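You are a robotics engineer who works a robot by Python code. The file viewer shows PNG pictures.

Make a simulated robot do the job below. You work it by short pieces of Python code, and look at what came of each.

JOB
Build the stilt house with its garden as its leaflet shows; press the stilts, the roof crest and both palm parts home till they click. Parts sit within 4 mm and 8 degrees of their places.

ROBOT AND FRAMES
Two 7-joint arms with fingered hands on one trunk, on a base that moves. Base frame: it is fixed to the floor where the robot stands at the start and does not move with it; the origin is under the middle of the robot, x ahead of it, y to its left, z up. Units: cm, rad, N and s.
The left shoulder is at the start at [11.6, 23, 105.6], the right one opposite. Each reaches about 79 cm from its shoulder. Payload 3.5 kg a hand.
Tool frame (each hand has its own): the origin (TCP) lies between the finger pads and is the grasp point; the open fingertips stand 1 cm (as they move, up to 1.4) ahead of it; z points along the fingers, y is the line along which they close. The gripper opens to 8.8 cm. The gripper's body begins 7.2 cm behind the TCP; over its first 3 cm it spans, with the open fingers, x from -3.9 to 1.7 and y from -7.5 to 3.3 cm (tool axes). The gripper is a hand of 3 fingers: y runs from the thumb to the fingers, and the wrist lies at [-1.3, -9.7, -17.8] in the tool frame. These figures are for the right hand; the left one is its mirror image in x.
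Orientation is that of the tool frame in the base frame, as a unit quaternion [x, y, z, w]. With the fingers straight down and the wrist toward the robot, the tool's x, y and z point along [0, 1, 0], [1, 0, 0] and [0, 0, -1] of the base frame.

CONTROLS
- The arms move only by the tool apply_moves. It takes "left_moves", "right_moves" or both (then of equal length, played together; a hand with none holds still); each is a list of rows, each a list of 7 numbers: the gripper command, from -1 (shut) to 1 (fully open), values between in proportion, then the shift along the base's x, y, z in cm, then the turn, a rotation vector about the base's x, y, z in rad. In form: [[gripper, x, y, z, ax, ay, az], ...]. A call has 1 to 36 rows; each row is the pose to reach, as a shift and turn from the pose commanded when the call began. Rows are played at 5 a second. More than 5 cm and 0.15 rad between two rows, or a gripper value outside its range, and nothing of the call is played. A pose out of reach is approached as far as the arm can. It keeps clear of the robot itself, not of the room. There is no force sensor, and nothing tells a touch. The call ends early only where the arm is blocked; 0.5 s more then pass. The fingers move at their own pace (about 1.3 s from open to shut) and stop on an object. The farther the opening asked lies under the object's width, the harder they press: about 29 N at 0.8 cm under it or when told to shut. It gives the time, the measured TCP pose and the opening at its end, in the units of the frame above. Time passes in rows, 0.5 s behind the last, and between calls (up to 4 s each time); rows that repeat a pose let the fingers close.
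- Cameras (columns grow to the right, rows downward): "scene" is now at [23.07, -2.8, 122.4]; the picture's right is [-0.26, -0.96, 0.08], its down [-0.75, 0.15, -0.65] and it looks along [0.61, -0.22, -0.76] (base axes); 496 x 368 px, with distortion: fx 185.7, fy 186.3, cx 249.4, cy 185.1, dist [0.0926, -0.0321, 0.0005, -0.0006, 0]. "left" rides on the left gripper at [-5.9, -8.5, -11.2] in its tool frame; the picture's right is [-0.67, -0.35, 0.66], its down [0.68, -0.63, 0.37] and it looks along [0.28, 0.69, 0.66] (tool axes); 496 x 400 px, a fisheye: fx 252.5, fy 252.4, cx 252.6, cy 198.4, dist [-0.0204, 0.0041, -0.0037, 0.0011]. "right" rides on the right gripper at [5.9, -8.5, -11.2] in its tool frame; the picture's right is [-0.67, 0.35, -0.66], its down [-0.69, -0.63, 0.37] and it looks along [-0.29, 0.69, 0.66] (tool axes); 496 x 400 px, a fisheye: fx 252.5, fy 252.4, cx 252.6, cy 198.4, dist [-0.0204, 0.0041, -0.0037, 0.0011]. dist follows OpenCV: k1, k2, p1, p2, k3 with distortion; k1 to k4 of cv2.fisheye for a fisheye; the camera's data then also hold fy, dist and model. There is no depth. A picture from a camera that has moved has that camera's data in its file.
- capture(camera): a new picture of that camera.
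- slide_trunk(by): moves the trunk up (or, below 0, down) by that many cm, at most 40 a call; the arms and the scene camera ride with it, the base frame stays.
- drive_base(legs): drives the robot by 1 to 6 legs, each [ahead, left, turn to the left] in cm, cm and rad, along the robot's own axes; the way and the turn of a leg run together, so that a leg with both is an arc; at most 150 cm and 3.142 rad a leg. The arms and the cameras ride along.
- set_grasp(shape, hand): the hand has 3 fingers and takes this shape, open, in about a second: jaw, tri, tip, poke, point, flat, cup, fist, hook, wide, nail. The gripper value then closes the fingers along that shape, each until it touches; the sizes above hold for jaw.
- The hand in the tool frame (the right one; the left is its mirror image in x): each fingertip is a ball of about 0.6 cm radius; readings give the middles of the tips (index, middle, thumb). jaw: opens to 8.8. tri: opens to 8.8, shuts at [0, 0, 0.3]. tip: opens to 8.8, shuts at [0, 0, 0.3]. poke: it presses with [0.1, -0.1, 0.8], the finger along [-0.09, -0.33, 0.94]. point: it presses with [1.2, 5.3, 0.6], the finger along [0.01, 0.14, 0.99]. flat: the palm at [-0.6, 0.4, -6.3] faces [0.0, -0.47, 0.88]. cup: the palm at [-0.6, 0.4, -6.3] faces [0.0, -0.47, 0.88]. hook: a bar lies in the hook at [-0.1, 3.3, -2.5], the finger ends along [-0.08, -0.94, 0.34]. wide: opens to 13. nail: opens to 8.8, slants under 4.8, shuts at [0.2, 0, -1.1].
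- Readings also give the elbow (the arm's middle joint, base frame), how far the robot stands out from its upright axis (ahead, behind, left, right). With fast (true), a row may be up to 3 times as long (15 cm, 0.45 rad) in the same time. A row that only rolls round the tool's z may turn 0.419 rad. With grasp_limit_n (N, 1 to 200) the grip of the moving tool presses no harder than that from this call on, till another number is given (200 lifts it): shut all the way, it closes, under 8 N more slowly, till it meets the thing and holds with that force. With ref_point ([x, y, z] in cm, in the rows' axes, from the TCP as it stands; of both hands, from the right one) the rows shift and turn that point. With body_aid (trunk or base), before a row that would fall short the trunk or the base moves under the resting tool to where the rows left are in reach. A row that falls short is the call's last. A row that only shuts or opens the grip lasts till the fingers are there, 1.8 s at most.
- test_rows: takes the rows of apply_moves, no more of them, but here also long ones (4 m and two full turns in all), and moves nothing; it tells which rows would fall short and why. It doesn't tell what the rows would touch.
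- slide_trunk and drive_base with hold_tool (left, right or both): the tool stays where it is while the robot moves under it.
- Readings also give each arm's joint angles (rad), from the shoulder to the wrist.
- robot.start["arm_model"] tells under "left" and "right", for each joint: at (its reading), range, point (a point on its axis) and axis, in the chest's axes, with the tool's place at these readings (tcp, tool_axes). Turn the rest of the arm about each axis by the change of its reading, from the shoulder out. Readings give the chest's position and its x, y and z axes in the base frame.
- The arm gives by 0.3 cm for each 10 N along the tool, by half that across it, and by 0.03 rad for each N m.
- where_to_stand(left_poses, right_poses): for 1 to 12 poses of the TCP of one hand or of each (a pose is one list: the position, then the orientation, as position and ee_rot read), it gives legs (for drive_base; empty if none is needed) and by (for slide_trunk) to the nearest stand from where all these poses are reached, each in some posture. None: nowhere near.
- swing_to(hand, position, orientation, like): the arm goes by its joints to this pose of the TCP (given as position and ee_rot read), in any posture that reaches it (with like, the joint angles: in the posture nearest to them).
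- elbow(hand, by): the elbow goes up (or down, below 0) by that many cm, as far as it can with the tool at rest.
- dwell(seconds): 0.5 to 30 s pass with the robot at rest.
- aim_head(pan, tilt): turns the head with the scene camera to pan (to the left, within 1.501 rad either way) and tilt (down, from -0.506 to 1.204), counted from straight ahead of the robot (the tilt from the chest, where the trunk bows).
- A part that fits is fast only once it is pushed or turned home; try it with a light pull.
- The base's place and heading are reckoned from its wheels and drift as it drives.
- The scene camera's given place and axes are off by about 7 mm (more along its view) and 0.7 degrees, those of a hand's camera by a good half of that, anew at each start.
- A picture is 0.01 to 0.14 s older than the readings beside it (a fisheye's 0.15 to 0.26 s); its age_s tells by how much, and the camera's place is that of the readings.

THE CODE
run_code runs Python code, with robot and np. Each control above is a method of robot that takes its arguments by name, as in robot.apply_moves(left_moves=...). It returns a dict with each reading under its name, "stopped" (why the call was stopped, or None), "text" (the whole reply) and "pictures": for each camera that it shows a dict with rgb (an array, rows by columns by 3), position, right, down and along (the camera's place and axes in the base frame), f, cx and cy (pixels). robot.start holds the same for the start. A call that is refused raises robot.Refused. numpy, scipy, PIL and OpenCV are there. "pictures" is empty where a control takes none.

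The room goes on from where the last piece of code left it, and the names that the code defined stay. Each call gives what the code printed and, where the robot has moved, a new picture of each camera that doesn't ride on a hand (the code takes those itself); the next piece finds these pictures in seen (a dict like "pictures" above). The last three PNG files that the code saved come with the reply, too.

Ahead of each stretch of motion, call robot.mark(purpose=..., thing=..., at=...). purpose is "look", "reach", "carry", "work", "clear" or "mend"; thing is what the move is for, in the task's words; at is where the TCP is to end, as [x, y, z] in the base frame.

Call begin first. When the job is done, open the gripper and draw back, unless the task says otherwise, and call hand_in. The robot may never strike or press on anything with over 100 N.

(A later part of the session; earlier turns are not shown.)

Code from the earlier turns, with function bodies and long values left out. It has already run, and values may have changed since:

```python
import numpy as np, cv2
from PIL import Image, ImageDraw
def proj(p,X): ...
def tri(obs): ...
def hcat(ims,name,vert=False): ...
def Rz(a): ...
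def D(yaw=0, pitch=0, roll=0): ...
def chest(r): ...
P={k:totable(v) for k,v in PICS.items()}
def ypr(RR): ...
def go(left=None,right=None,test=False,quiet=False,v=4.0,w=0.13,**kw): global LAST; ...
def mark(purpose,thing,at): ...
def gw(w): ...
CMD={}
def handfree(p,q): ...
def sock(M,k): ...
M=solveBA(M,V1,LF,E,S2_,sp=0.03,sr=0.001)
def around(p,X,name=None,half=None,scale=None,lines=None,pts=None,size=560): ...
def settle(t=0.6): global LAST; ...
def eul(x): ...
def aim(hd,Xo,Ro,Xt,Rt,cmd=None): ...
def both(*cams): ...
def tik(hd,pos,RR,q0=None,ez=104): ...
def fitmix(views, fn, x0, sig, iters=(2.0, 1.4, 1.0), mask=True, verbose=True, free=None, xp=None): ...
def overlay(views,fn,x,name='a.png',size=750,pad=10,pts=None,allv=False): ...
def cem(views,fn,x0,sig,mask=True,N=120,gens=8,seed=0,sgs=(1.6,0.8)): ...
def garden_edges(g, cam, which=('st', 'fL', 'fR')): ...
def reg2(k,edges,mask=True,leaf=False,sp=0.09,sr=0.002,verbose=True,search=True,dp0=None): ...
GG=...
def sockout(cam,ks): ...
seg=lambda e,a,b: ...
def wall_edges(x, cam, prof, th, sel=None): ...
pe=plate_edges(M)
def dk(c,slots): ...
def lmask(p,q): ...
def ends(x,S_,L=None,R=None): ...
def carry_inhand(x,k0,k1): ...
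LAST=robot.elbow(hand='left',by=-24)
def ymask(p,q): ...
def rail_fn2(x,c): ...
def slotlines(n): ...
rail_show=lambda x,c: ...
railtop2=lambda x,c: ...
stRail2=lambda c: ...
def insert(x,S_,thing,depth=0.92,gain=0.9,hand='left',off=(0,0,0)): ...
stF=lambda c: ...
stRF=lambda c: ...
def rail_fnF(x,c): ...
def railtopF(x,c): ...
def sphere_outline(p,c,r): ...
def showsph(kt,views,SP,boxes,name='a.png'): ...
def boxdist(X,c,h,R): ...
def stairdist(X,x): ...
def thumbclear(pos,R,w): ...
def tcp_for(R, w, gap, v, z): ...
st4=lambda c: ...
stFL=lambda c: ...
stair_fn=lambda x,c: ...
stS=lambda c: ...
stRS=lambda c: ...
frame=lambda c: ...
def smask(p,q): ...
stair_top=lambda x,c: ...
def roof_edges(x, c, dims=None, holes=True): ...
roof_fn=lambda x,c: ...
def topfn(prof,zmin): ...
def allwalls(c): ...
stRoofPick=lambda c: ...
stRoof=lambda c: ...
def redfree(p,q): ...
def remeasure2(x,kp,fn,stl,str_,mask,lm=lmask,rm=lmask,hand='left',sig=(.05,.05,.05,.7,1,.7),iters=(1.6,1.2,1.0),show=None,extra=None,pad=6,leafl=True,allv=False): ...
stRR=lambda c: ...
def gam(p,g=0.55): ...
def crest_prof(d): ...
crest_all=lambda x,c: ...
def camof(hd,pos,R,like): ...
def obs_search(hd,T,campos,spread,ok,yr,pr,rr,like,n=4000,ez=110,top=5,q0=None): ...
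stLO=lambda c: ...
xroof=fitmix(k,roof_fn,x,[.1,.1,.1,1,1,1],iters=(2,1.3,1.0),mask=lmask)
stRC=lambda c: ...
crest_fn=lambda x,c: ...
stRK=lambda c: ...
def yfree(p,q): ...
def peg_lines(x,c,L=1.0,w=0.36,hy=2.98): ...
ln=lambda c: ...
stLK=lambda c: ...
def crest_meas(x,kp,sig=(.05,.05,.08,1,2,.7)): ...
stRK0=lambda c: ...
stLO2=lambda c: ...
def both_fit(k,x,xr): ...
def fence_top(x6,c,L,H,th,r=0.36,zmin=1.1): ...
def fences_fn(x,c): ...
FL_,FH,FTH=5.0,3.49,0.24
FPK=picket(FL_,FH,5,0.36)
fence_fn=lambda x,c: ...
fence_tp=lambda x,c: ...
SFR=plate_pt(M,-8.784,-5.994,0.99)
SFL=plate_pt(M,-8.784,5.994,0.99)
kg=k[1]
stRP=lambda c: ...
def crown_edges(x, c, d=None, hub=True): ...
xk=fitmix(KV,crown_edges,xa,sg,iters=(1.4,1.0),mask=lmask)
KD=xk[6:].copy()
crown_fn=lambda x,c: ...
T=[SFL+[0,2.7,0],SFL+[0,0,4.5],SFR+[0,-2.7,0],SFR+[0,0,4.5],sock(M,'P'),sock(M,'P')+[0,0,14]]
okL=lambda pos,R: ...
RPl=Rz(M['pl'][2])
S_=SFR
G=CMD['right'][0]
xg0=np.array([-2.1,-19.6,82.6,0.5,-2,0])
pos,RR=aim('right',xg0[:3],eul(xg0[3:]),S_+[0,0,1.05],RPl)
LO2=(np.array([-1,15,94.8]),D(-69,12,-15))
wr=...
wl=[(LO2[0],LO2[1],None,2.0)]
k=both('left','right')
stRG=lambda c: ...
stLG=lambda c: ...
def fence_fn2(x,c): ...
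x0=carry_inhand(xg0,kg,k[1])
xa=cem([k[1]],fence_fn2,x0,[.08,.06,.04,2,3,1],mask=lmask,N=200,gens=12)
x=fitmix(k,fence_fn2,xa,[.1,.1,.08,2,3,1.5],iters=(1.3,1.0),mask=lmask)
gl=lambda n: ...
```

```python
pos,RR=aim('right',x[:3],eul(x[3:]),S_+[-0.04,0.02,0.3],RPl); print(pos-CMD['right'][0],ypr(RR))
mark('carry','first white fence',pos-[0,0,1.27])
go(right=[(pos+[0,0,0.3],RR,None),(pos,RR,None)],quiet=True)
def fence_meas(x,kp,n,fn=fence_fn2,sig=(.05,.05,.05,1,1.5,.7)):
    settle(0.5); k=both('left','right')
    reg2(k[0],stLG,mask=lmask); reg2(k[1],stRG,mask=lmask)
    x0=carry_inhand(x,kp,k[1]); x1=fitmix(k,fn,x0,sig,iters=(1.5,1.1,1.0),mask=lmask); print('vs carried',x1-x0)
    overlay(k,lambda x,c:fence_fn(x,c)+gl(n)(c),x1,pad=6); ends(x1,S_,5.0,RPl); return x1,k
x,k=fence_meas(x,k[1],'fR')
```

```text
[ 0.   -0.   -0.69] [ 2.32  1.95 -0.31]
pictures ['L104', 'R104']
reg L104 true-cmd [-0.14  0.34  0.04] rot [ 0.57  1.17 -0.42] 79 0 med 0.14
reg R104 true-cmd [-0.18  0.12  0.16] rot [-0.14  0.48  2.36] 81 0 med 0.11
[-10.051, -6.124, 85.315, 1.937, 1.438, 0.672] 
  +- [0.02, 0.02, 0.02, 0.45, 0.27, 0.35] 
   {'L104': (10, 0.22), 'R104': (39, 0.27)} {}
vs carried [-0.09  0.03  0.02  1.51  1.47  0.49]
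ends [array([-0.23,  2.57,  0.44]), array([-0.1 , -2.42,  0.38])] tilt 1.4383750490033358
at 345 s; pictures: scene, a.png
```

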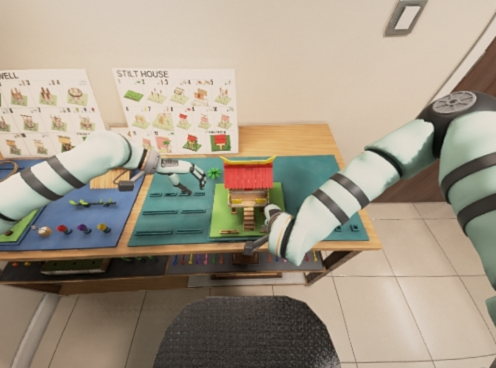

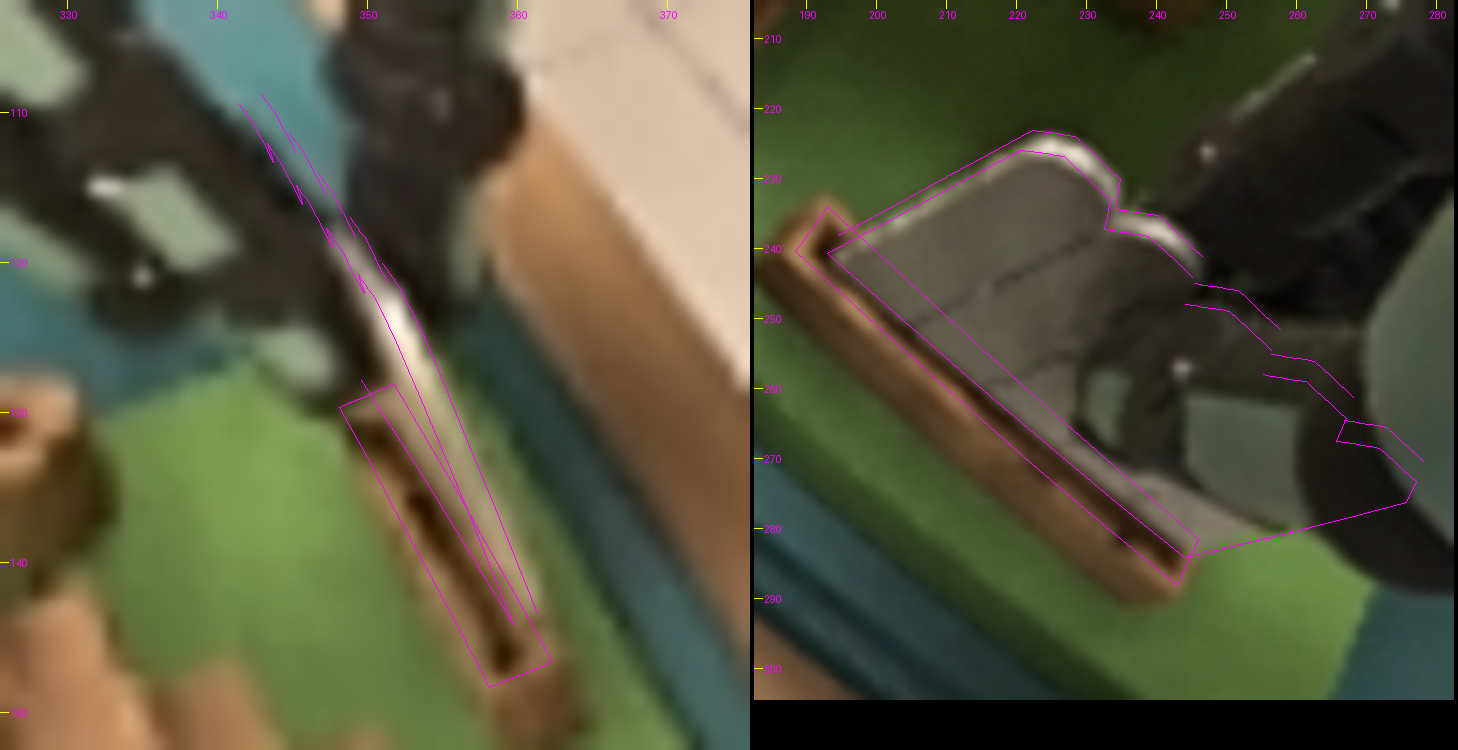

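```python
pos,RR=aim('right',x[:3],eul(x[3:]),S_+[-0.04,0.03,0.25],RPl); print(pos-CMD['right'][0],ypr(RR))
mark('carry','first white fence',pos-[0,0,1.22])
go(right=[(pos,RR,None,None,2)],quiet=True)
x,k=fence_meas(x,k[1],'fR')
```

```text
[ 0.06 -0.02 -0.15] [ 0.87  3.39 -0.99]
pictures ['L105', 'R105']
reg L105 true-cmd [-0.13  0.33  0.02] rot [ 0.71  0.98 -0.69] 71 0 med 0.16
reg R105 true-cmd [-0.08  0.13  0.08] rot [ 0.05 -0.06  1.18] 79 0 med 0.10
[-9.839, -6.146, 85.069, 0.928, 0.554, 0.43] 
  +- [0.02, 0.02, 0.03, 0.47, 0.29, 0.36] 
   {'L105': (9, 0.4), 'R105': (36, 0.23)} {}
vs carried [-0.03  0.01 -0.01  0.52  0.77  0.36]
ends [array([0.02, 2.55, 0.18]), array([ 0.06, -2.45,  0.14])] tilt 0.553680557410014
at 347 s; pictures: scene, a.png
```

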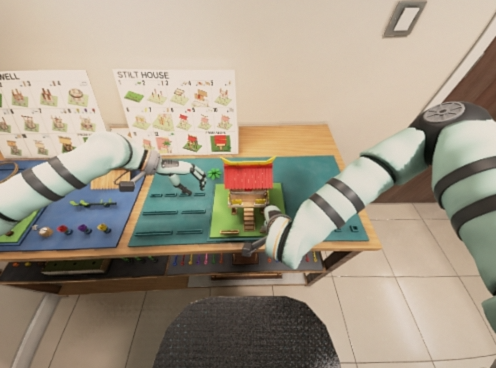

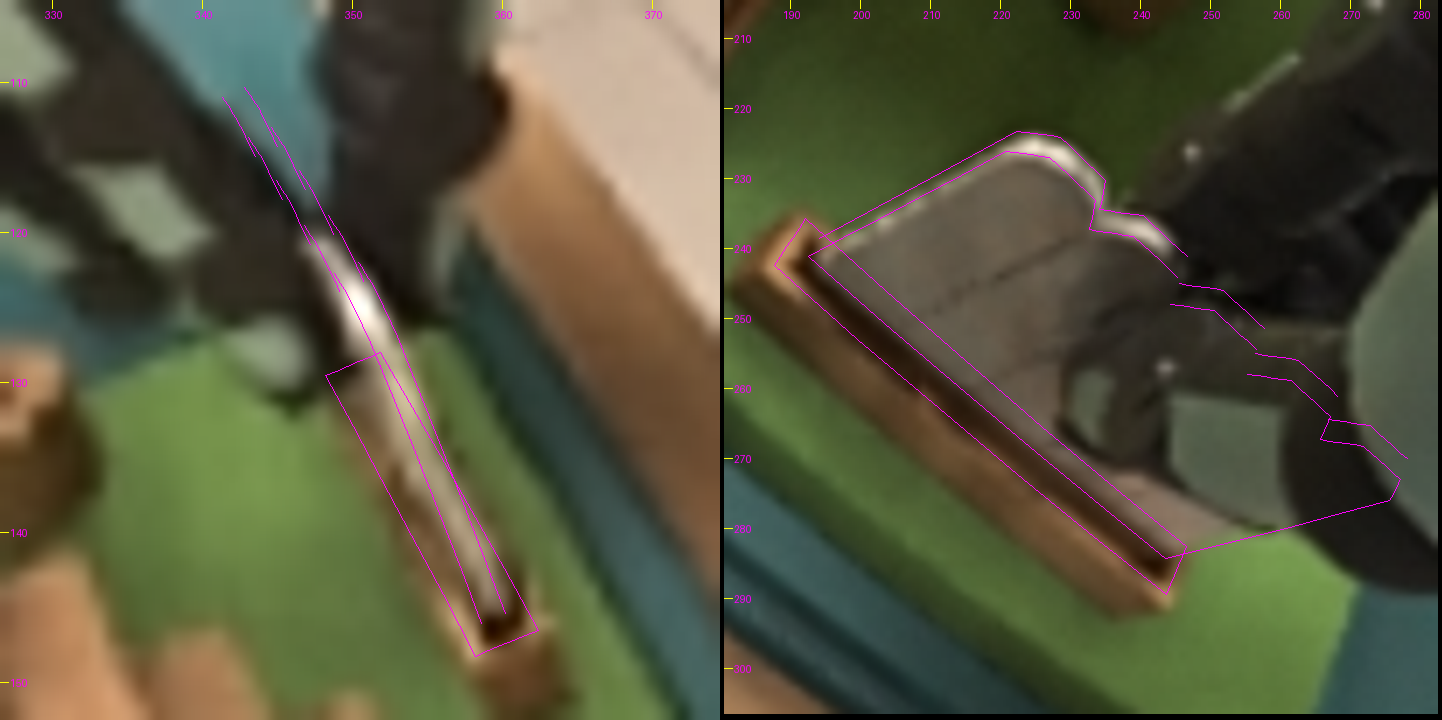

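```python
pos=CMD['right'][0]+[-0.01,-0.01,0]; RR=Rz(np.radians(-0.4))@CMD['right'][1]
mark('carry','first white fence',pos-[0,0,1.12])
go(right=[(pos-[0,0,0.35],RR,None),(pos-[0,0,0.75],None,None),(pos-[0,0,1.13],None,None)],quiet=True)
def fence_fn3(x,c):
    if c['cam']=='right': return fence_tp(x,c)
    return fence_fn2(x,c)[1:]
x,k=fence_meas(x,k[1],'fR',fn=fence_fn3,sig=(.04,.04,.2,.7,1.5,1))
```

```text
pictures ['L106', 'R106']
reg L106 true-cmd [-0.14  0.32  0.02] rot [ 0.65  1.19 -0.6 ] 67 0 med 0.15
reg R106 true-cmd [-0.08  0.11  0.1 ] rot [ 0.65 -0.82  0.81] 81 0 med 0.10
[-9.842, -6.226, 83.919, 0.988, 2.915, 0.478] 
  +- [0.03, 0.02, 0.04, 0.54, 0.71, 0.49] 
   {'L106': (5, 0.19), 'R106': (35, 0.23)} {}
vs carried [ 0.02 -0.05 -0.04  0.1   2.29  0.05]
ends [array([ 0.02,  2.47, -0.97]), array([ 0.06, -2.53, -1.01])] tilt 2.91543284405073
at 348 s; pictures: scene, a.png
```

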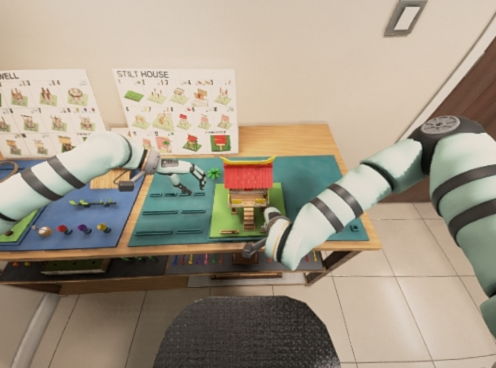

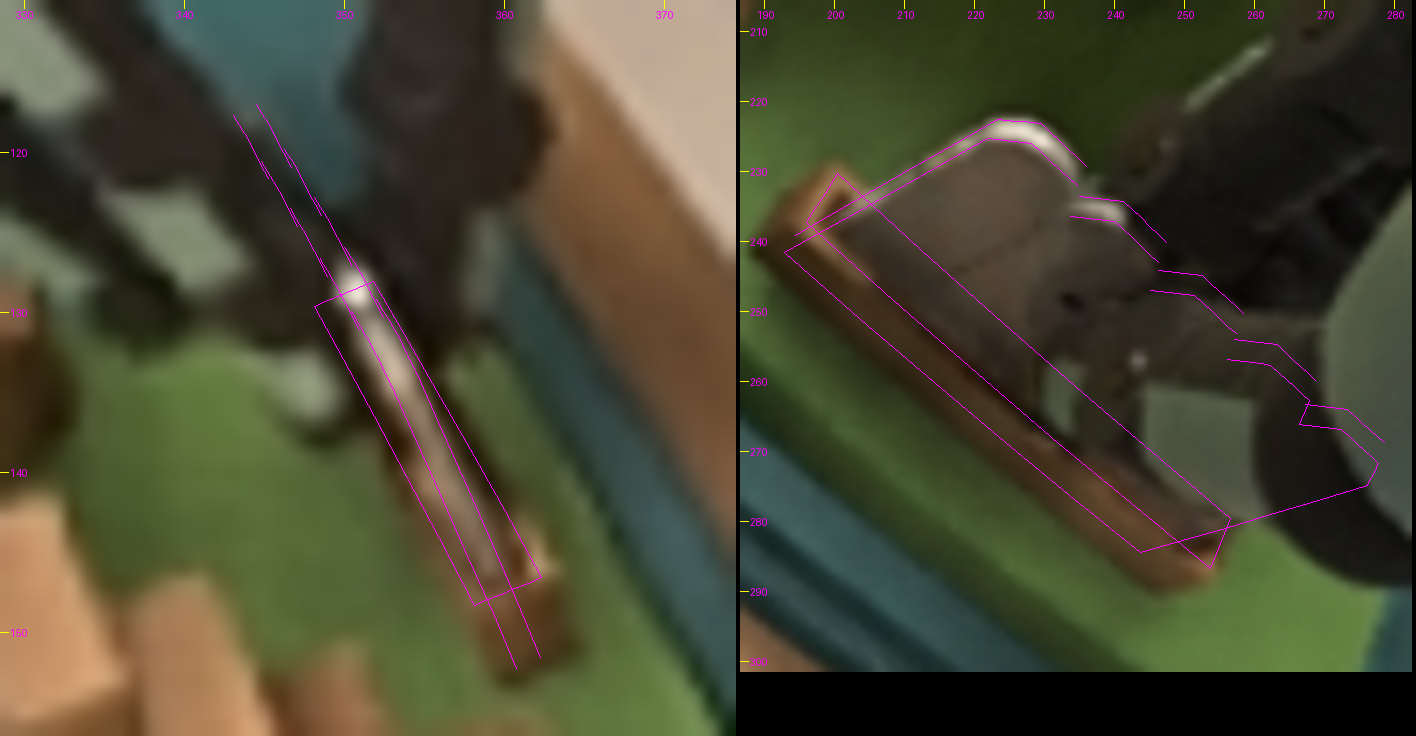

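```python
F1_cmd=(CMD['right'][0].copy(),CMD['right'][1].copy()); F1_x=x.copy(); F1_k=k
p0=CMD['right'][0]; RGf=D(0.6,3,0); G=np.array([-1.91+0.2,-28.14+0.03,85.32])
w1=[(None,None,gw(1.6),None,2),(p0+[-0.1,-0.2,3.0],None,None,2)]
w2=[(np.array([-8.8,-12.0,90.6]),RGf,gw(2.0)),(np.array([-2.6,-25.5,90.4]),RGf,None),(G+[0,0,2.8],RGf,None,3),(G,RGf,gw(1.6),1.5)]
pos=SFL+[0.2,-0.05,3.75]
w3=[(G+[0,0,1.6],None,None,1.6),(np.array([-4.5,-25.0,90.0]),None,None),(np.array([-10.0,-12.0,91.2]),None,None),(np.array([-10.3,2.5,91.2]),None,None),(pos+[0,-0.5,1.0],None,None),(pos,None,None,1.5),(pos-[0,0,2],None,None,1.5)]
go(right=w1+w2+w3,test=True)
cp,cR=chest(LAST)
for ez in(104,110,116,122): tik('right',pos-[0,0,2],RGf,None,ez)
```

```text
29 rows: every row is in reach
right fingertips at the last pose, as now bent (base frame): [[58.2, -21.7, 86.3], [58.4, -23.2, 86.4], [57.3, -22.4, 86.5]]
right [-9.78  5.74 86.66] [0.6 3.  0. ] [ 1.09  0.28 -1.43  1.97  1.12 -2.25  2.57] 0.0 0.00 elbow [-14.23 -23.7  104.01] reach 37.2
right [-9.78  5.74 86.66] [0.6 3.  0. ] [ 1.32  0.29 -1.6   1.97  1.21 -2.09  2.71] 0.0 0.00 elbow [-11.22 -22.18 110.01] reach 37.2
right [-9.78  5.74 86.66] [0.6 3.  0. ] [ 1.55  0.26 -1.77  1.97  1.25 -1.9   2.82] 0.0 0.00 elbow [ -9.78 -19.44 116.  ] reach 37.3
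right [-9.78  5.74 86.66] [0.6 3.  0. ] [ 1.78  0.19 -1.95  1.97  1.28 -1.66  2.92] 0.0 0.00 elbow [-10.03 -15.41 121.99] reach 37.4
at 348 s; pictures: scene
```

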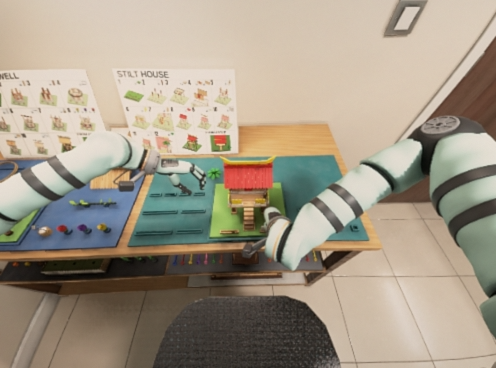

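```python
Xt=np.array([[4.5,-33.7,82.5],[4.5,-33.7,97.5]])
sel=[]
for kk,p in P.items():
    if ((Xt-p['position'])@p['along']).min()<2 or 'd'+kk not in M: continue
    q=proj(p,np.linspace(Xt[0],Xt[1],6))
    if handfree(p,q).all(): sel.append((round(float(np.linalg.norm(q[0]-q[-1]))),kk,np.round(p['position'],0).tolist()))
sel.sort(reverse=True); seen_=[]
for s in sel:
    if any(np.linalg.norm(np.array(s[2])-np.array(t))<5 for t in seen_): continue
    seen_.append(s[2]); print(s)
```

```text
(83, 'L65', [-10.0, 3.0, 105.0])
(81, 'L61', [-1.0, 4.0, 108.0])
(69, 'L71', [-9.0, 16.0, 102.0])
(68, 'L55', [-2.0, 15.0, 107.0])
(63, 'L99', [1.0, 23.0, 108.0])
(59, 'L106', [-8.0, 25.0, 105.0])
(58, 'L57', [-14.0, 16.0, 118.0])
(56, 'L86', [8.0, 35.0, 97.0])
(49, 'S2', [-29.0, -1.0, 131.0])
(46, 'S0', [-42.0, 28.0, 122.0])
(39, 'R2', [-18.0, -36.0, 131.0])
at 348 s; pictures: none, as the robot has not moved
```

```python
hcat([around(P[kk],Xt,half=52,size=730) for kk in('L65','L61')],'a.png')
hcat([around(P['R94'],Xt[:1],half=45,size=720),around(P['S2'],Xt,half=40,size=720)],'b.png')
```

```text
at 348 s; pictures: a.png, b.png
```

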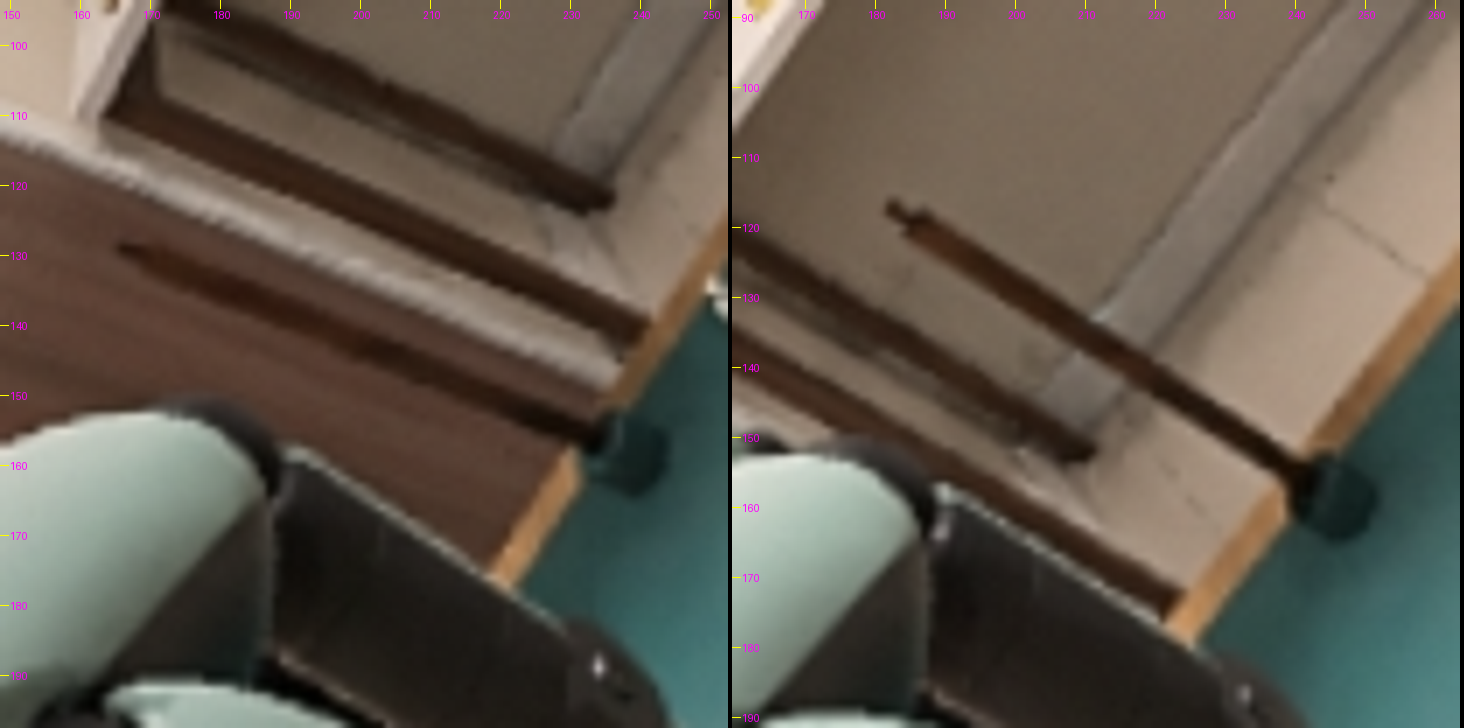

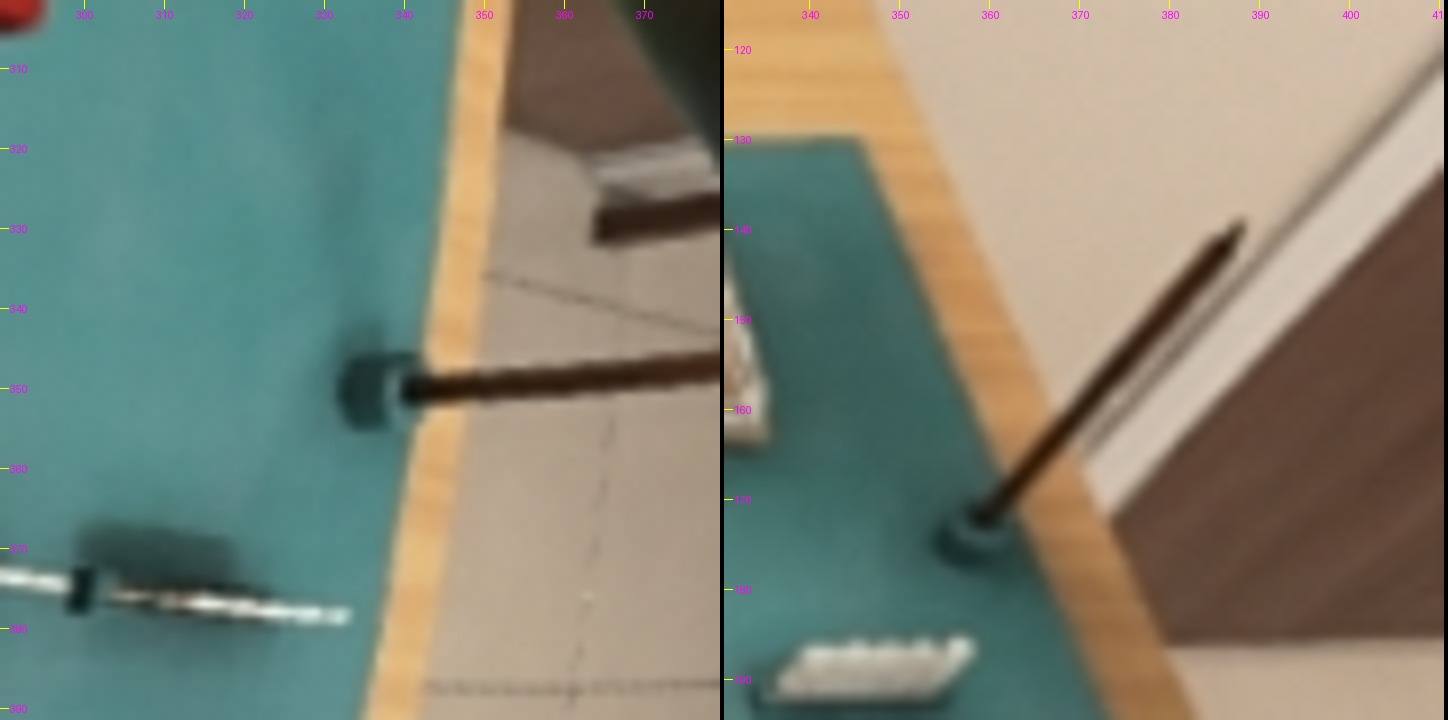

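```python
print(tri([(P['L65'],(165.3,128.7)),(P['L61'],(182,116.7)),(P['S2'],(388,139.3))]))
print(tri([(P['L65'],(234,156.3)),(P['L61'],(241,157)),(P['S2'],(359,172)),(P['R94'],(341,350)),(P['L73'],(447.5,32))]))
def rod_edges(A,B,r,c,n=3):
    out=[]
    for i in range(n):
        a=A+(B-A)*i/n; b=A+(B-A)*(i+1)/n; t=np.cross(B-A,c['position']-(a+b)/2); t/=np.linalg.norm(t)
        out+=[(a+s*r*t,b+s*r*t,True,'e') for s in(1,-1)]
    return out
rod0=lambda x,c:rod_edges(np.r_[x[0:2],84.6],np.r_[x[2:4],95.0],x[4],c)
TV=['L65','L61','S2','R94','L73','L90','R102']
xt=fitmix(TV,rod0,cem(TV,rod0,[4.5,-33.7,4.5,-33.7,0.33],[.2,.2,.3,.3,.02],mask=lmask),[.2,.2,.3,.3,.05],iters=(1.3,1.0),mask=lmask)
overlay(['L61','S2'],rod0,xt)
```

```text
(array([  3.99, -33.67,  97.28]), [array([ 0.2, -0.2]), array([-0.2,  0.1]), array([-0.1, -0. ])])
(array([  4.02, -33.54,  84.2 ]), [array([-0.4,  0.7]), array([ 0.9, -0.3]), array([-0.1, -0.1]), array([ 0.3, -0.2]), array([ 0.4, -0.4])])
[3.939, -33.52, 4.013, -33.735, 0.367] 
  +- [0.02, 0.05, 0.02, 0.07, 0.01] 
   {'L65': (44, 0.11), 'L61': (44, 0.12), 'S2': (24, 0.27), 'R94': (24, 0.09), 'L73': (16, 0.12), 'L90': (23, 0.29)} {}
at 348 s; pictures: a.png
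```

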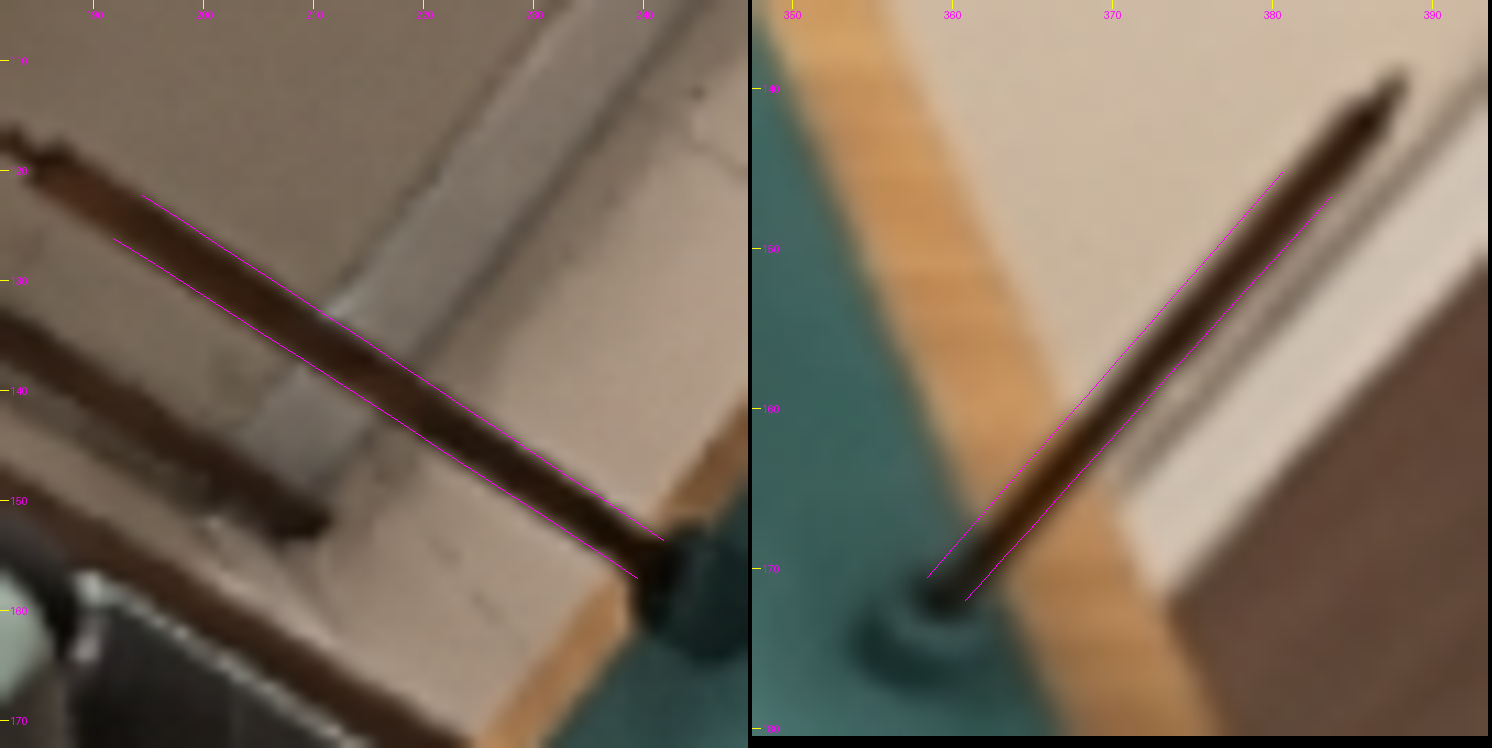

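```python
mark('clear','first white fence',p0+[0,0,3.0]); go(right=w1,quiet=True)
mark('reach','second white fence',G); go(right=w2+[(None,None,-1.0)],grasp_limit_n=8)
kg=both('right')[0]; print(LAST['right_width'])
reg2(kg,stRP,mask=lmask)
xg=cem([kg],fence_tp,np.array([-1.9,-28.14,82.6,0.5,0,0]),[.06,.06,.02,2,3,.5],mask=lmask); print(xg)
overlay([kg],fence_fn,xg,pad=25)
```

```text
right at [ -1.73 -28.02  85.35] ypr [ 0.44  2.91 -0.19] w 0.04 | err [-0.02  0.09  0.03] [-0.19  0.09 -0.17] 
   q [ 1.4   1.33 -2.    2.15  0.48 -0.97  2.14] elbow [-22.08 -47.77 122.85] tips [[0.42, 0.52, 0.33], [-1.05, 0.51, 0.25], [0.01, -0.6, 0.16]]
t 354.9 stopped None chest [-45.15   0.52 119.91]
pictures ['R107']
0.04
reg R107 true-cmd [-0.05  0.1   0.01] rot [ 0.13  1.48 -0.46] 34 0 med 0.16
[ -1.88 -28.03  82.61  -4.24   1.25  -0.15]
at 355 s; pictures: scene, a.png
```

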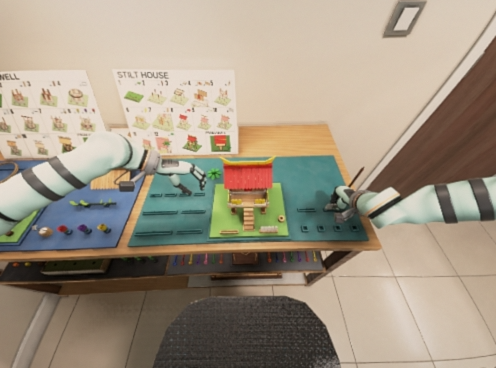

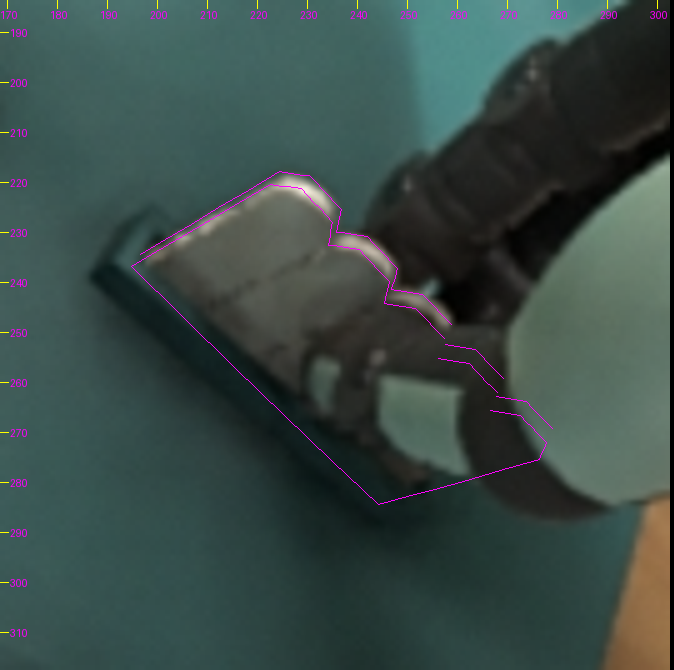

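```python
S_=SFL; G=CMD['right'][0]
xg0=np.array([-1.9,-28.05,82.6,-2.0,1,0])
pos,RR=aim('right',xg0[:3],eul(xg0[3:]),S_+[0.05,-0.08,1.0],RPl); print(pos,ypr(RR))
w3=[(G+[0,0,1.6],None,None,1.6),(np.array([-4.5,-25.0,90.0]),RR,None),(np.array([-10.0,-12.0,91.2]),None,None),(np.array([-10.3,3.8,91.2]),None,None),(pos+[0,-0.2,1.0],None,None),(pos,None,None,1.5)]
mark('carry','second white fence',pos-[0,0,2.0])
go(right=w3); settle(0.5); k=both('left','right')
stRG=lambda c:garden_edges(GG,c,('fL',))+[seg(pe[2],0.1,1),seg(pe[3],0,1)]+sockout(c,['NL'])
stLG=lambda c:garden_edges(GG,c,('fL',))+[seg(pe[2],0.45,1),seg(pe[3],0,0.6)]+sockout(c,['NL'])
reg2(k[0],stLG,mask=lmask); reg2(k[1],stRG,mask=lmask,leaf=True)
x0=carry_inhand(xg0,kg,k[1]); print(x0)
xa=cem([k[1]],fence_fn2,x0,[.08,.06,.04,2,3,1],mask=lmask,N=200,gens=12); print(xa)
x=fitmix(k,fence_fn2,xa,[.1,.1,.08,2,3,1.5],iters=(1.5,1.0),mask=lmask)
overlay(k,lambda x,c:fence_fn(x,c)+gl('fL')(c),x,pad=6); ends(x,S_,5.0,RPl)
```

```text
[-9.78  5.66 88.63] [ 3.06  4.   -0.05]
right at [-9.92  5.71 88.83] ypr [3.21 3.92 0.13] w 0.04 | err [-0.14  0.05  0.2 ] [0.18 0.09 0.16] 
   q [ 1.54  0.29 -1.72  2.03  1.27 -1.96  2.8 ] elbow [ -9.56 -20.73 116.36] tips [[0.42, 0.52, 0.33], [-1.03, 0.39, 0.26], [-0.04, -0.51, 0.22]]
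t 358.7 stopped None chest [-45.11   0.65 119.79]
pictures ['L108', 'R108']
reg L108 true-cmd [-0.13  0.32 -0.  ] rot [1.14 1.05 0.27] 51 0 med 0.16
reg R108 true-cmd [-0.15  0.12  0.02] rot [ 0.85 -0.5  -0.31] 35 6 med 0.10
[-10.01   5.74  85.92   0.74  -0.13   0.32]
[-10.08   5.7   85.92  -1.76   3.37  -0.56]
[-10.082, 5.668, 85.877, -1.297, 4.461, -1.039] 
  +- [0.02, 0.02, 0.02, 0.53, 0.3, 0.38] 
   {'L108': (11, 0.26), 'R108': (46, 0.2)} {}
ends [array([-0.03,  2.38,  0.93]), array([-0.18, -2.62,  1.02])] tilt 4.460823886399946
at 359 s; pictures: scene, a.png
```

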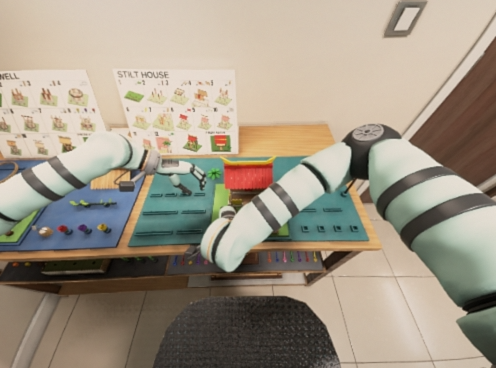

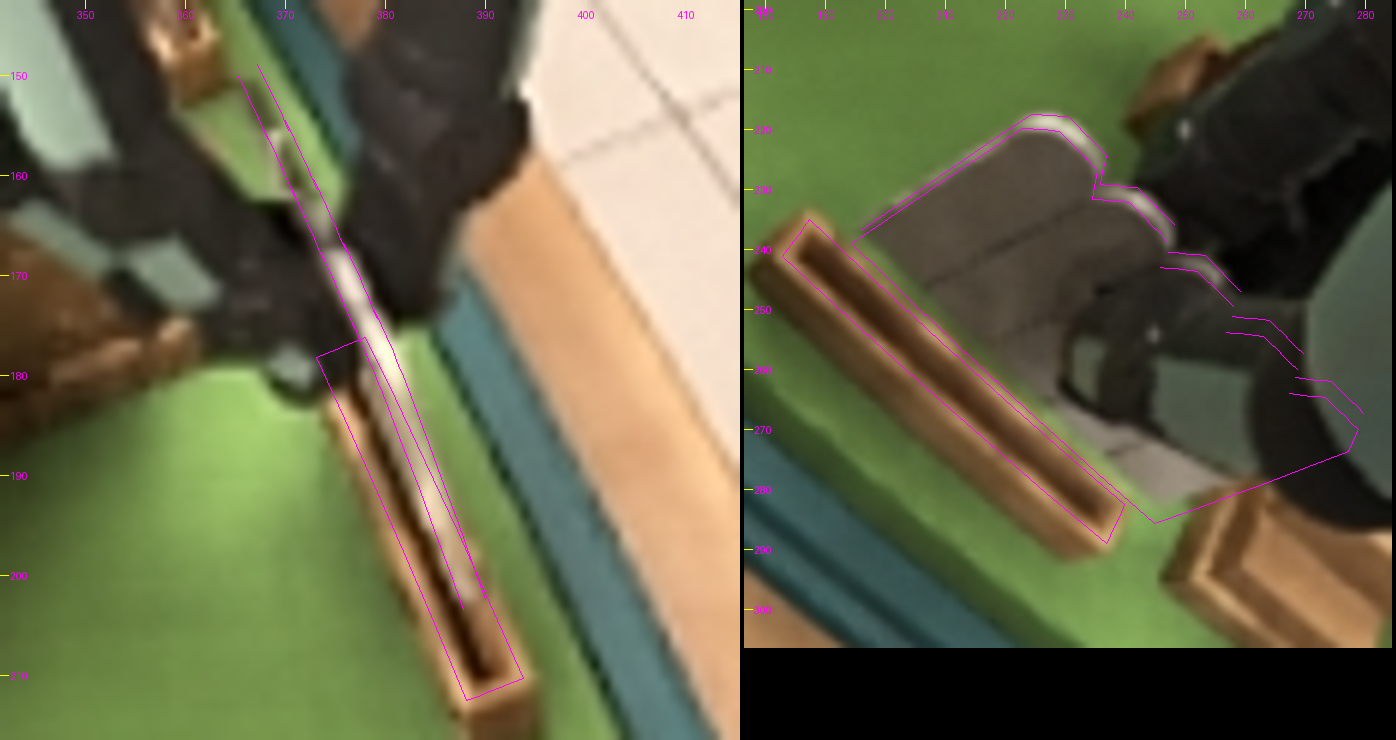

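```python
pos,RR=aim('right',x[:3],eul(x[3:]),S_+[0.0,-0.03,0.25],RPl@eul([-0.6,0.5,0])); print(pos-CMD['right'][0],ypr(RR))
mark('carry','second white fence',pos-[0,0,1.22])
go(right=[(pos+[0,0,0.3],RR,None),(pos,RR,None)],quiet=True)
x,k=fence_meas(x,k[1],'fL')
```

```text
[-0.09  0.05 -0.71] [4.09 8.03 0.7 ]
pictures ['L109', 'R109']
reg L109 true-cmd [-0.15  0.31 -0.01] rot [ 1.03  1.09 -0.46] 42 0 med 0.15
reg R109 true-cmd [-0.17  0.07 -0.05] rot [0.77 1.02 0.01] 23 0 med 0.11
[-10.004, 5.737, 85.157, -0.042, -0.396, -0.044] 
  +- [0.03, 0.01, 0.02, 0.51, 0.51, 0.33] 
   {'L109': (10, 0.1), 'R109': (43, 0.2)} {}
vs carried [ 0.01  0.03  0.06  0.31 -1.11  0.26]
ends [array([-0.  ,  2.45,  0.25]), array([-0.05, -2.55,  0.25])] tilt -0.39628055159011355
at 360 s; pictures: scene, a.png
```

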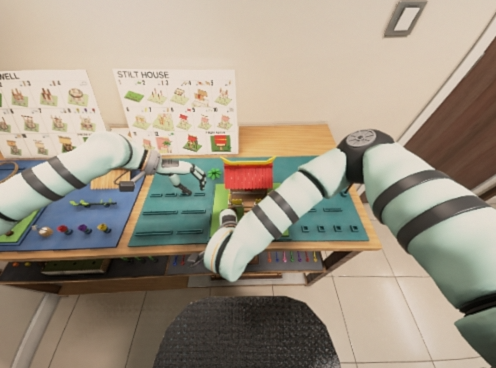

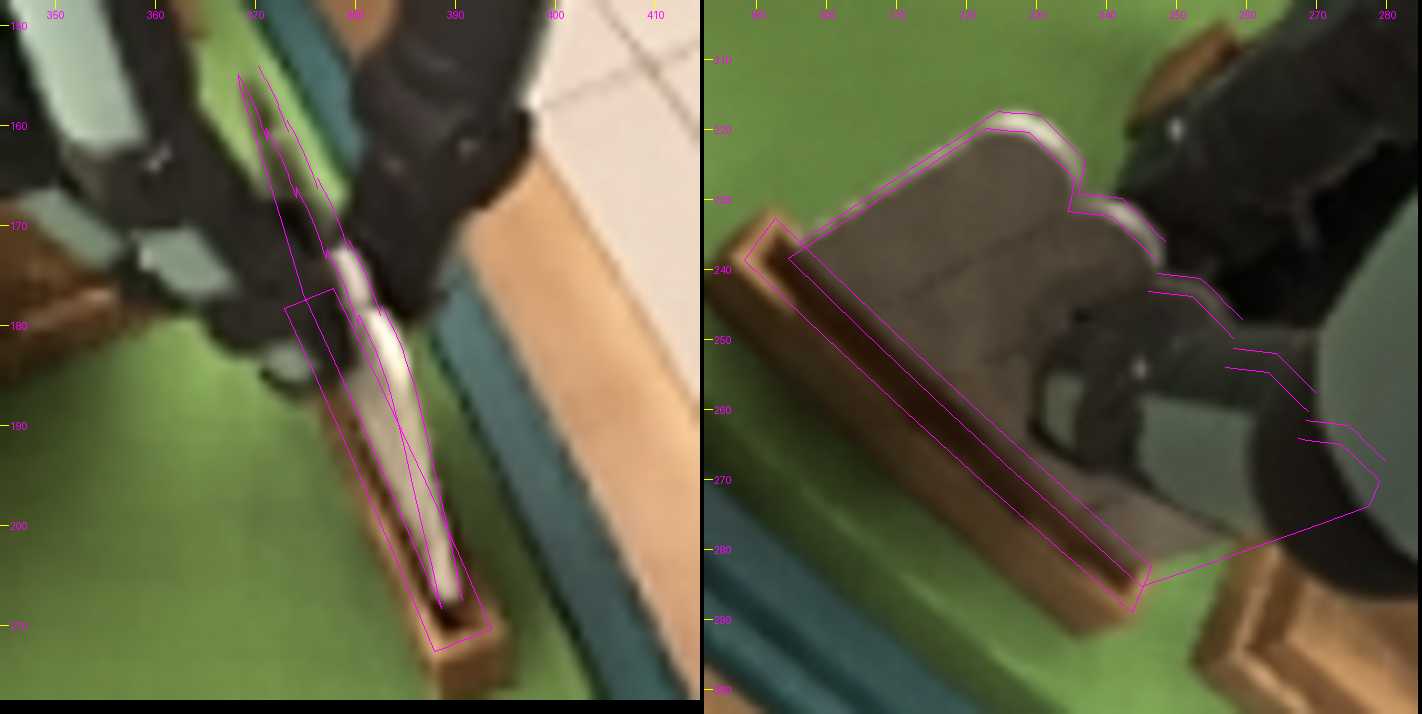

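```python
pos=CMD['right'][0]+[0.02,0.04,0]
mark('carry','second white fence',pos-[0,0,1.2])
go(right=[(pos-[0,0,0.15],None,None),(pos-[0,0,0.6],None,None),(pos-[0,0,1.2],None,None)],quiet=True)
x,k=fence_meas(x,k[1],'fL',fn=fence_fn3,sig=(.04,.04,.2,.7,1.5,1))
```

```text
pictures ['L110', 'R110']
reg L110 true-cmd [-0.14  0.33  0.02] rot [ 1.    1.08 -0.12] 46 0 med 0.17
reg R110 true-cmd [-0.15  0.09 -0.08] rot [0.04 0.89 0.94] 19 0 med 0.10
[-9.962, 5.784, 83.941, 0.327, 0.109, -0.622] 
  +- [0.03, 0.02, 0.02, 0.46, 0.6, 0.44] 
   {'L110': (8, 0.06), 'R110': (39, 0.19)} {}
vs carried [-0.   -0.02  0.02  0.33  0.48 -0.61]
ends [array([ 0.02,  2.49, -0.99]), array([ 0.01, -2.51, -0.94])] tilt 0.10946025517932485
at 362 s; pictures: scene, a.png
```

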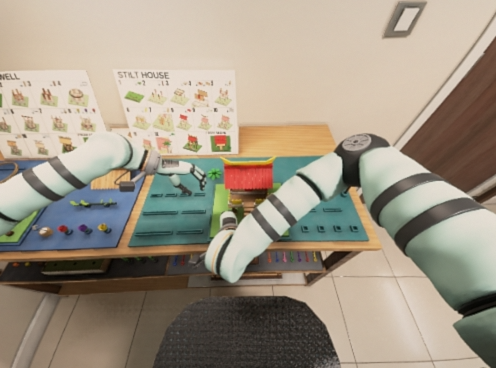

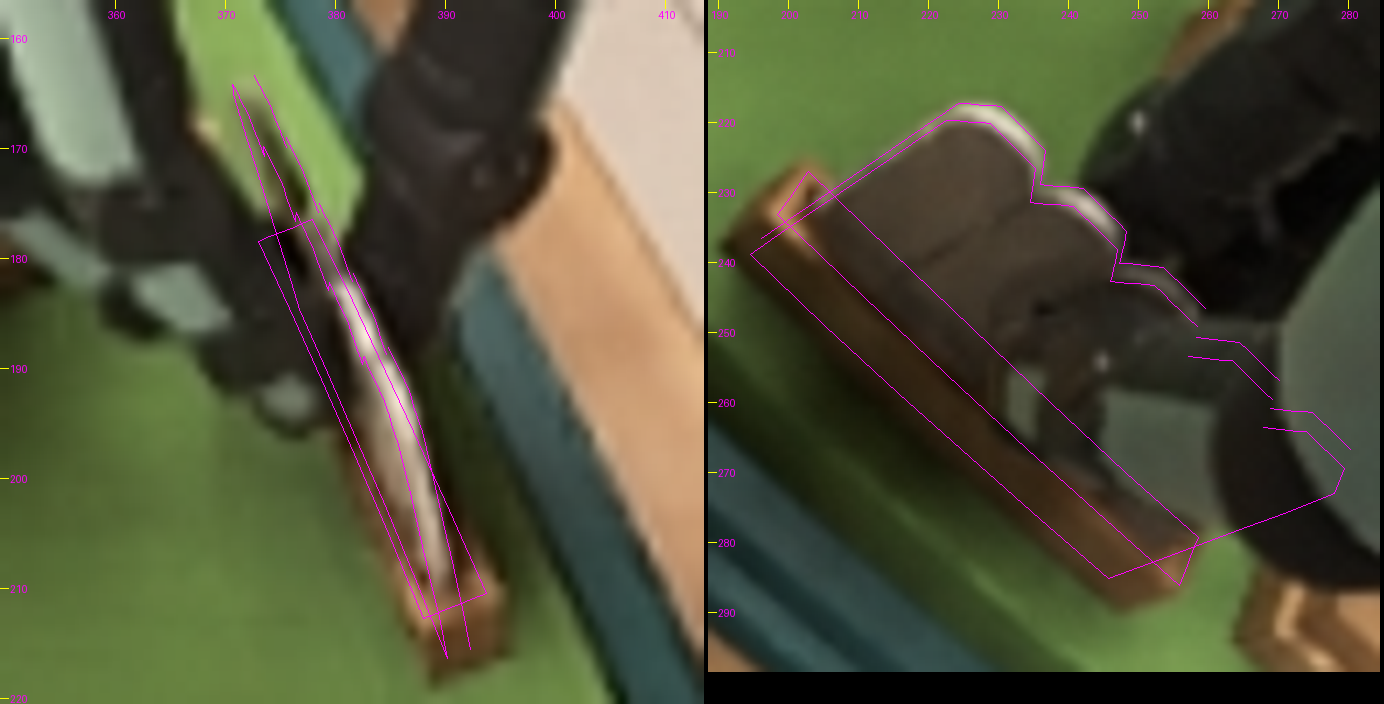

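```python
p0=CMD['right'][0]; RGt=D(0,2,0); Gt=np.array([4.0+0.12,-33.68+0.2-0.05,93.0])
w1=[(None,None,gw(1.6),None,2),(p0+[-0.15,0,2.4],None,None,2.4),(np.array([-10.5,4.0,91.4]),None,None)]
w2=[(np.array([-10.2,-11.0,95.5]),D(2,5,0),gw(2.2)),(np.array([-1.0,-26.0,100.2]),RGt,gw(2.8)),(Gt+[-0.3,1.0,6.9],RGt,None),(Gt+[0,0,5.2],RGt,None),(Gt+[0,0,2.5],RGt,None,2)]
go(right=w1+w2+[(Gt,None,None),(Gt+[0,0,4.5],None,None),(sock(M,'P')+[0,0,11.6],None,None),(sock(M,'P')+[0,0,8],None,None)],test=True)
mark('clear','second white fence',p0+[0,0,2.4]); go(right=w1,quiet=True)
mark('reach','palm trunk',Gt); go(right=w2); settle(0.5); k=both('left','right')
Image.fromarray(P[k[0]]['rgb']).resize((992,800),Image.BICUBIC).save('b.png')
Image.fromarray(P[k[1]]['rgb']).resize((992,800),Image.BICUBIC).save('c.png')
```

```text
31 rows: right hand would fall short: row 9, 10 (row 9: joint 4, 7 at its end (1 is at the shoulder); short by 1.8 cm and 0.0 rad; another posture of the arm reaches the last pose; with body_aid the robot looks for a place from which the rows are in reach)
right fingertips at the last pose, as now bent (base frame): [[64.1, -37.5, 93.1], [64.2, -38.8, 93.1], [63.2, -38.0, 93.2]]
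Traceback (most recent call last):
  File "code197", line 6, in <module>
    mark('reach','palm trunk',Gt); go(right=w2); settle(0.5); k=both('left','right')
                                   ~~^^^^^^^^^^
RuntimeError: not played: right hand would fall short: row 4, 5 (row 4: joint 4, 7 at its end (1 is at the shoulder); short by 1.8 cm and 0.0 rad; another posture of the arm reaches the last pose; with body_aid the robot looks for a place from which the rows are in reach)
at 364 s; pictures: scene
```

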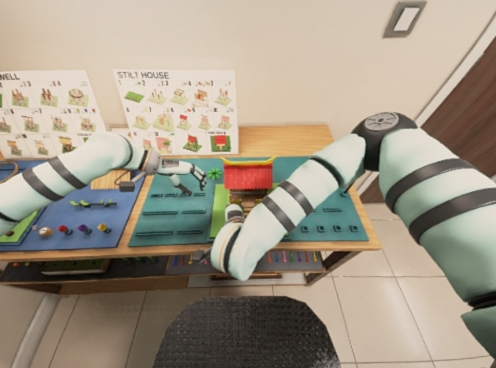

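```python
cp,cR=chest(LAST); SP=sock(M,'P'); print(SP)
for yaw in(0,20,35):
    tik('right',SP+[0,0,11.8],D(yaw,2,0),None,118); tik('right',Gt+[0,0,6.5],D(yaw,2,0),None,118)
RGt=D(25,2,0)
w2=[(np.array([-9.8,-10.0,91.8]),D(8,4,0),gw(2.2)),(np.array([-4.5,-19.0,95.5]),D(18,2,0),None),(np.array([1.5,-29.5,100.0]),RGt,gw(2.8)),(Gt+[-0.3,0.6,6.7],RGt,None),(Gt+[0,0,5.2],RGt,None),(Gt+[0,0,2.5],RGt,None,2)]
r=go(right=w2+[(Gt,None,None),(Gt+[0,0,4.5],None,None),(SP+[0,0,11.8],None,None),(SP+[0,0,8],None,None)],test=True)
```

```text
[ -6.07 -10.47  85.37]
right [ -6.07 -10.47  97.17] [0. 2. 0.] [ 1.31  0.96 -1.35  2.41  1.31 -1.94  2.37] 0.0 0.00 elbow [-14.98 -40.23 118.01] reach 26.4
right [  4.12 -33.53  99.5 ] [0. 2. 0.] [ 0.7   1.44 -0.64  2.02  1.34 -1.23  1.2 ] 0.0 0.00 elbow [-29.66 -51.33 118.02] reach 36.1
right [ -6.07 -10.47  97.17] [20.  2.  0.] [ 1.23  1.09 -1.28  2.42  1.13 -1.53  1.81] 0.0 0.00 elbow [-17.78 -43.61 118.01] reach 26.1
right [  4.12 -33.53  99.5 ] [20.  2.  0.] [ 0.65  1.46 -0.58  1.92  1.58 -1.03  0.58] 0.0 0.00 elbow [-30.52 -51.63 118.11] reach 38.4
right [ -6.07 -10.47  97.17] [35.  2.  0.] [ 1.17  1.16 -1.22  2.39  1.14 -1.25  1.38] 0.0 0.00 elbow [-19.59 -45.35 118.01] reach 27.1
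right [  4.12 -33.53  99.5 ] [35.  2.  0.] [ 0.67  1.45 -0.59  1.81  1.87 -1.01  0.12] 0.0 0.00 elbow [-30.11 -51.49 118.  ] reach 40.7
27 rows: every row is in reach
right fingertips at the last pose, as now bent (base frame): [[64.6, -36.8, 93.2], [65.3, -38.0, 93.2], [62.5, -38.7, 93.2]]
at 364 s; pictures: scene
```

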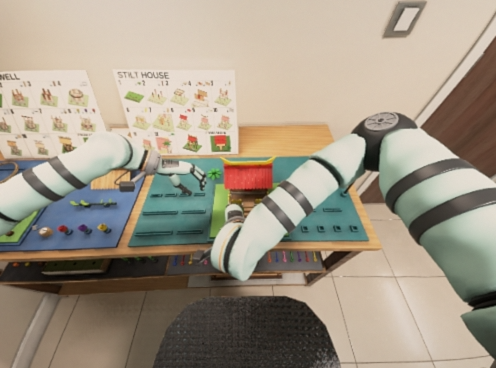

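```python
RGt=D(25,1.5,0); rod93=np.array([4.0,-33.68,92.7]); Gt=rod93-RGt@np.array([-0.2,0.05,0.3])+[0.08,-0.08,0]; print(Gt)
w2=[(np.array([-9.8,-10.0,91.8]),D(8,4,0),gw(2.2)),(np.array([-4.5,-19.0,95.5]),D(18,2,0),None),(np.array([1.5,-29.5,100.0]),RGt,gw(2.8)),(Gt+[-0.3,0.6,6.7],RGt,None),(Gt+[0,0,5.2],RGt,None),(Gt+[0,0,2.5],RGt,None,2)]
mark('reach','palm trunk',Gt); go(right=w2); settle(0.5); k=both('left','right')
Image.fromarray(P[k[0]]['rgb']).resize((992,800),Image.BICUBIC).save('b.png')
Image.fromarray(P[k[1]]['rgb']).resize((992,800),Image.BICUBIC).save('c.png')
```

```text
[  3.94 -33.6   93.  ]
right at [  3.77 -33.72  95.6 ] ypr [24.84  1.65 -0.13] w 2.84 | err [-0.17 -0.11  0.1 ] [-0.06 -0.19 -0.16] 
   q [ 1.8   1.54 -2.17  1.9   1.55 -0.33  0.44] elbow [-26.38 -48.98 129.7 ] tips [[0.49, 1.99, 0.33], [-0.94, 1.95, 0.33], [0.05, -2.15, 0.24]]
t 368.2 stopped None chest [-45.09   0.5  119.61]
pictures ['L111', 'R111']
at 369 s; pictures: scene, b.png, c.png
```

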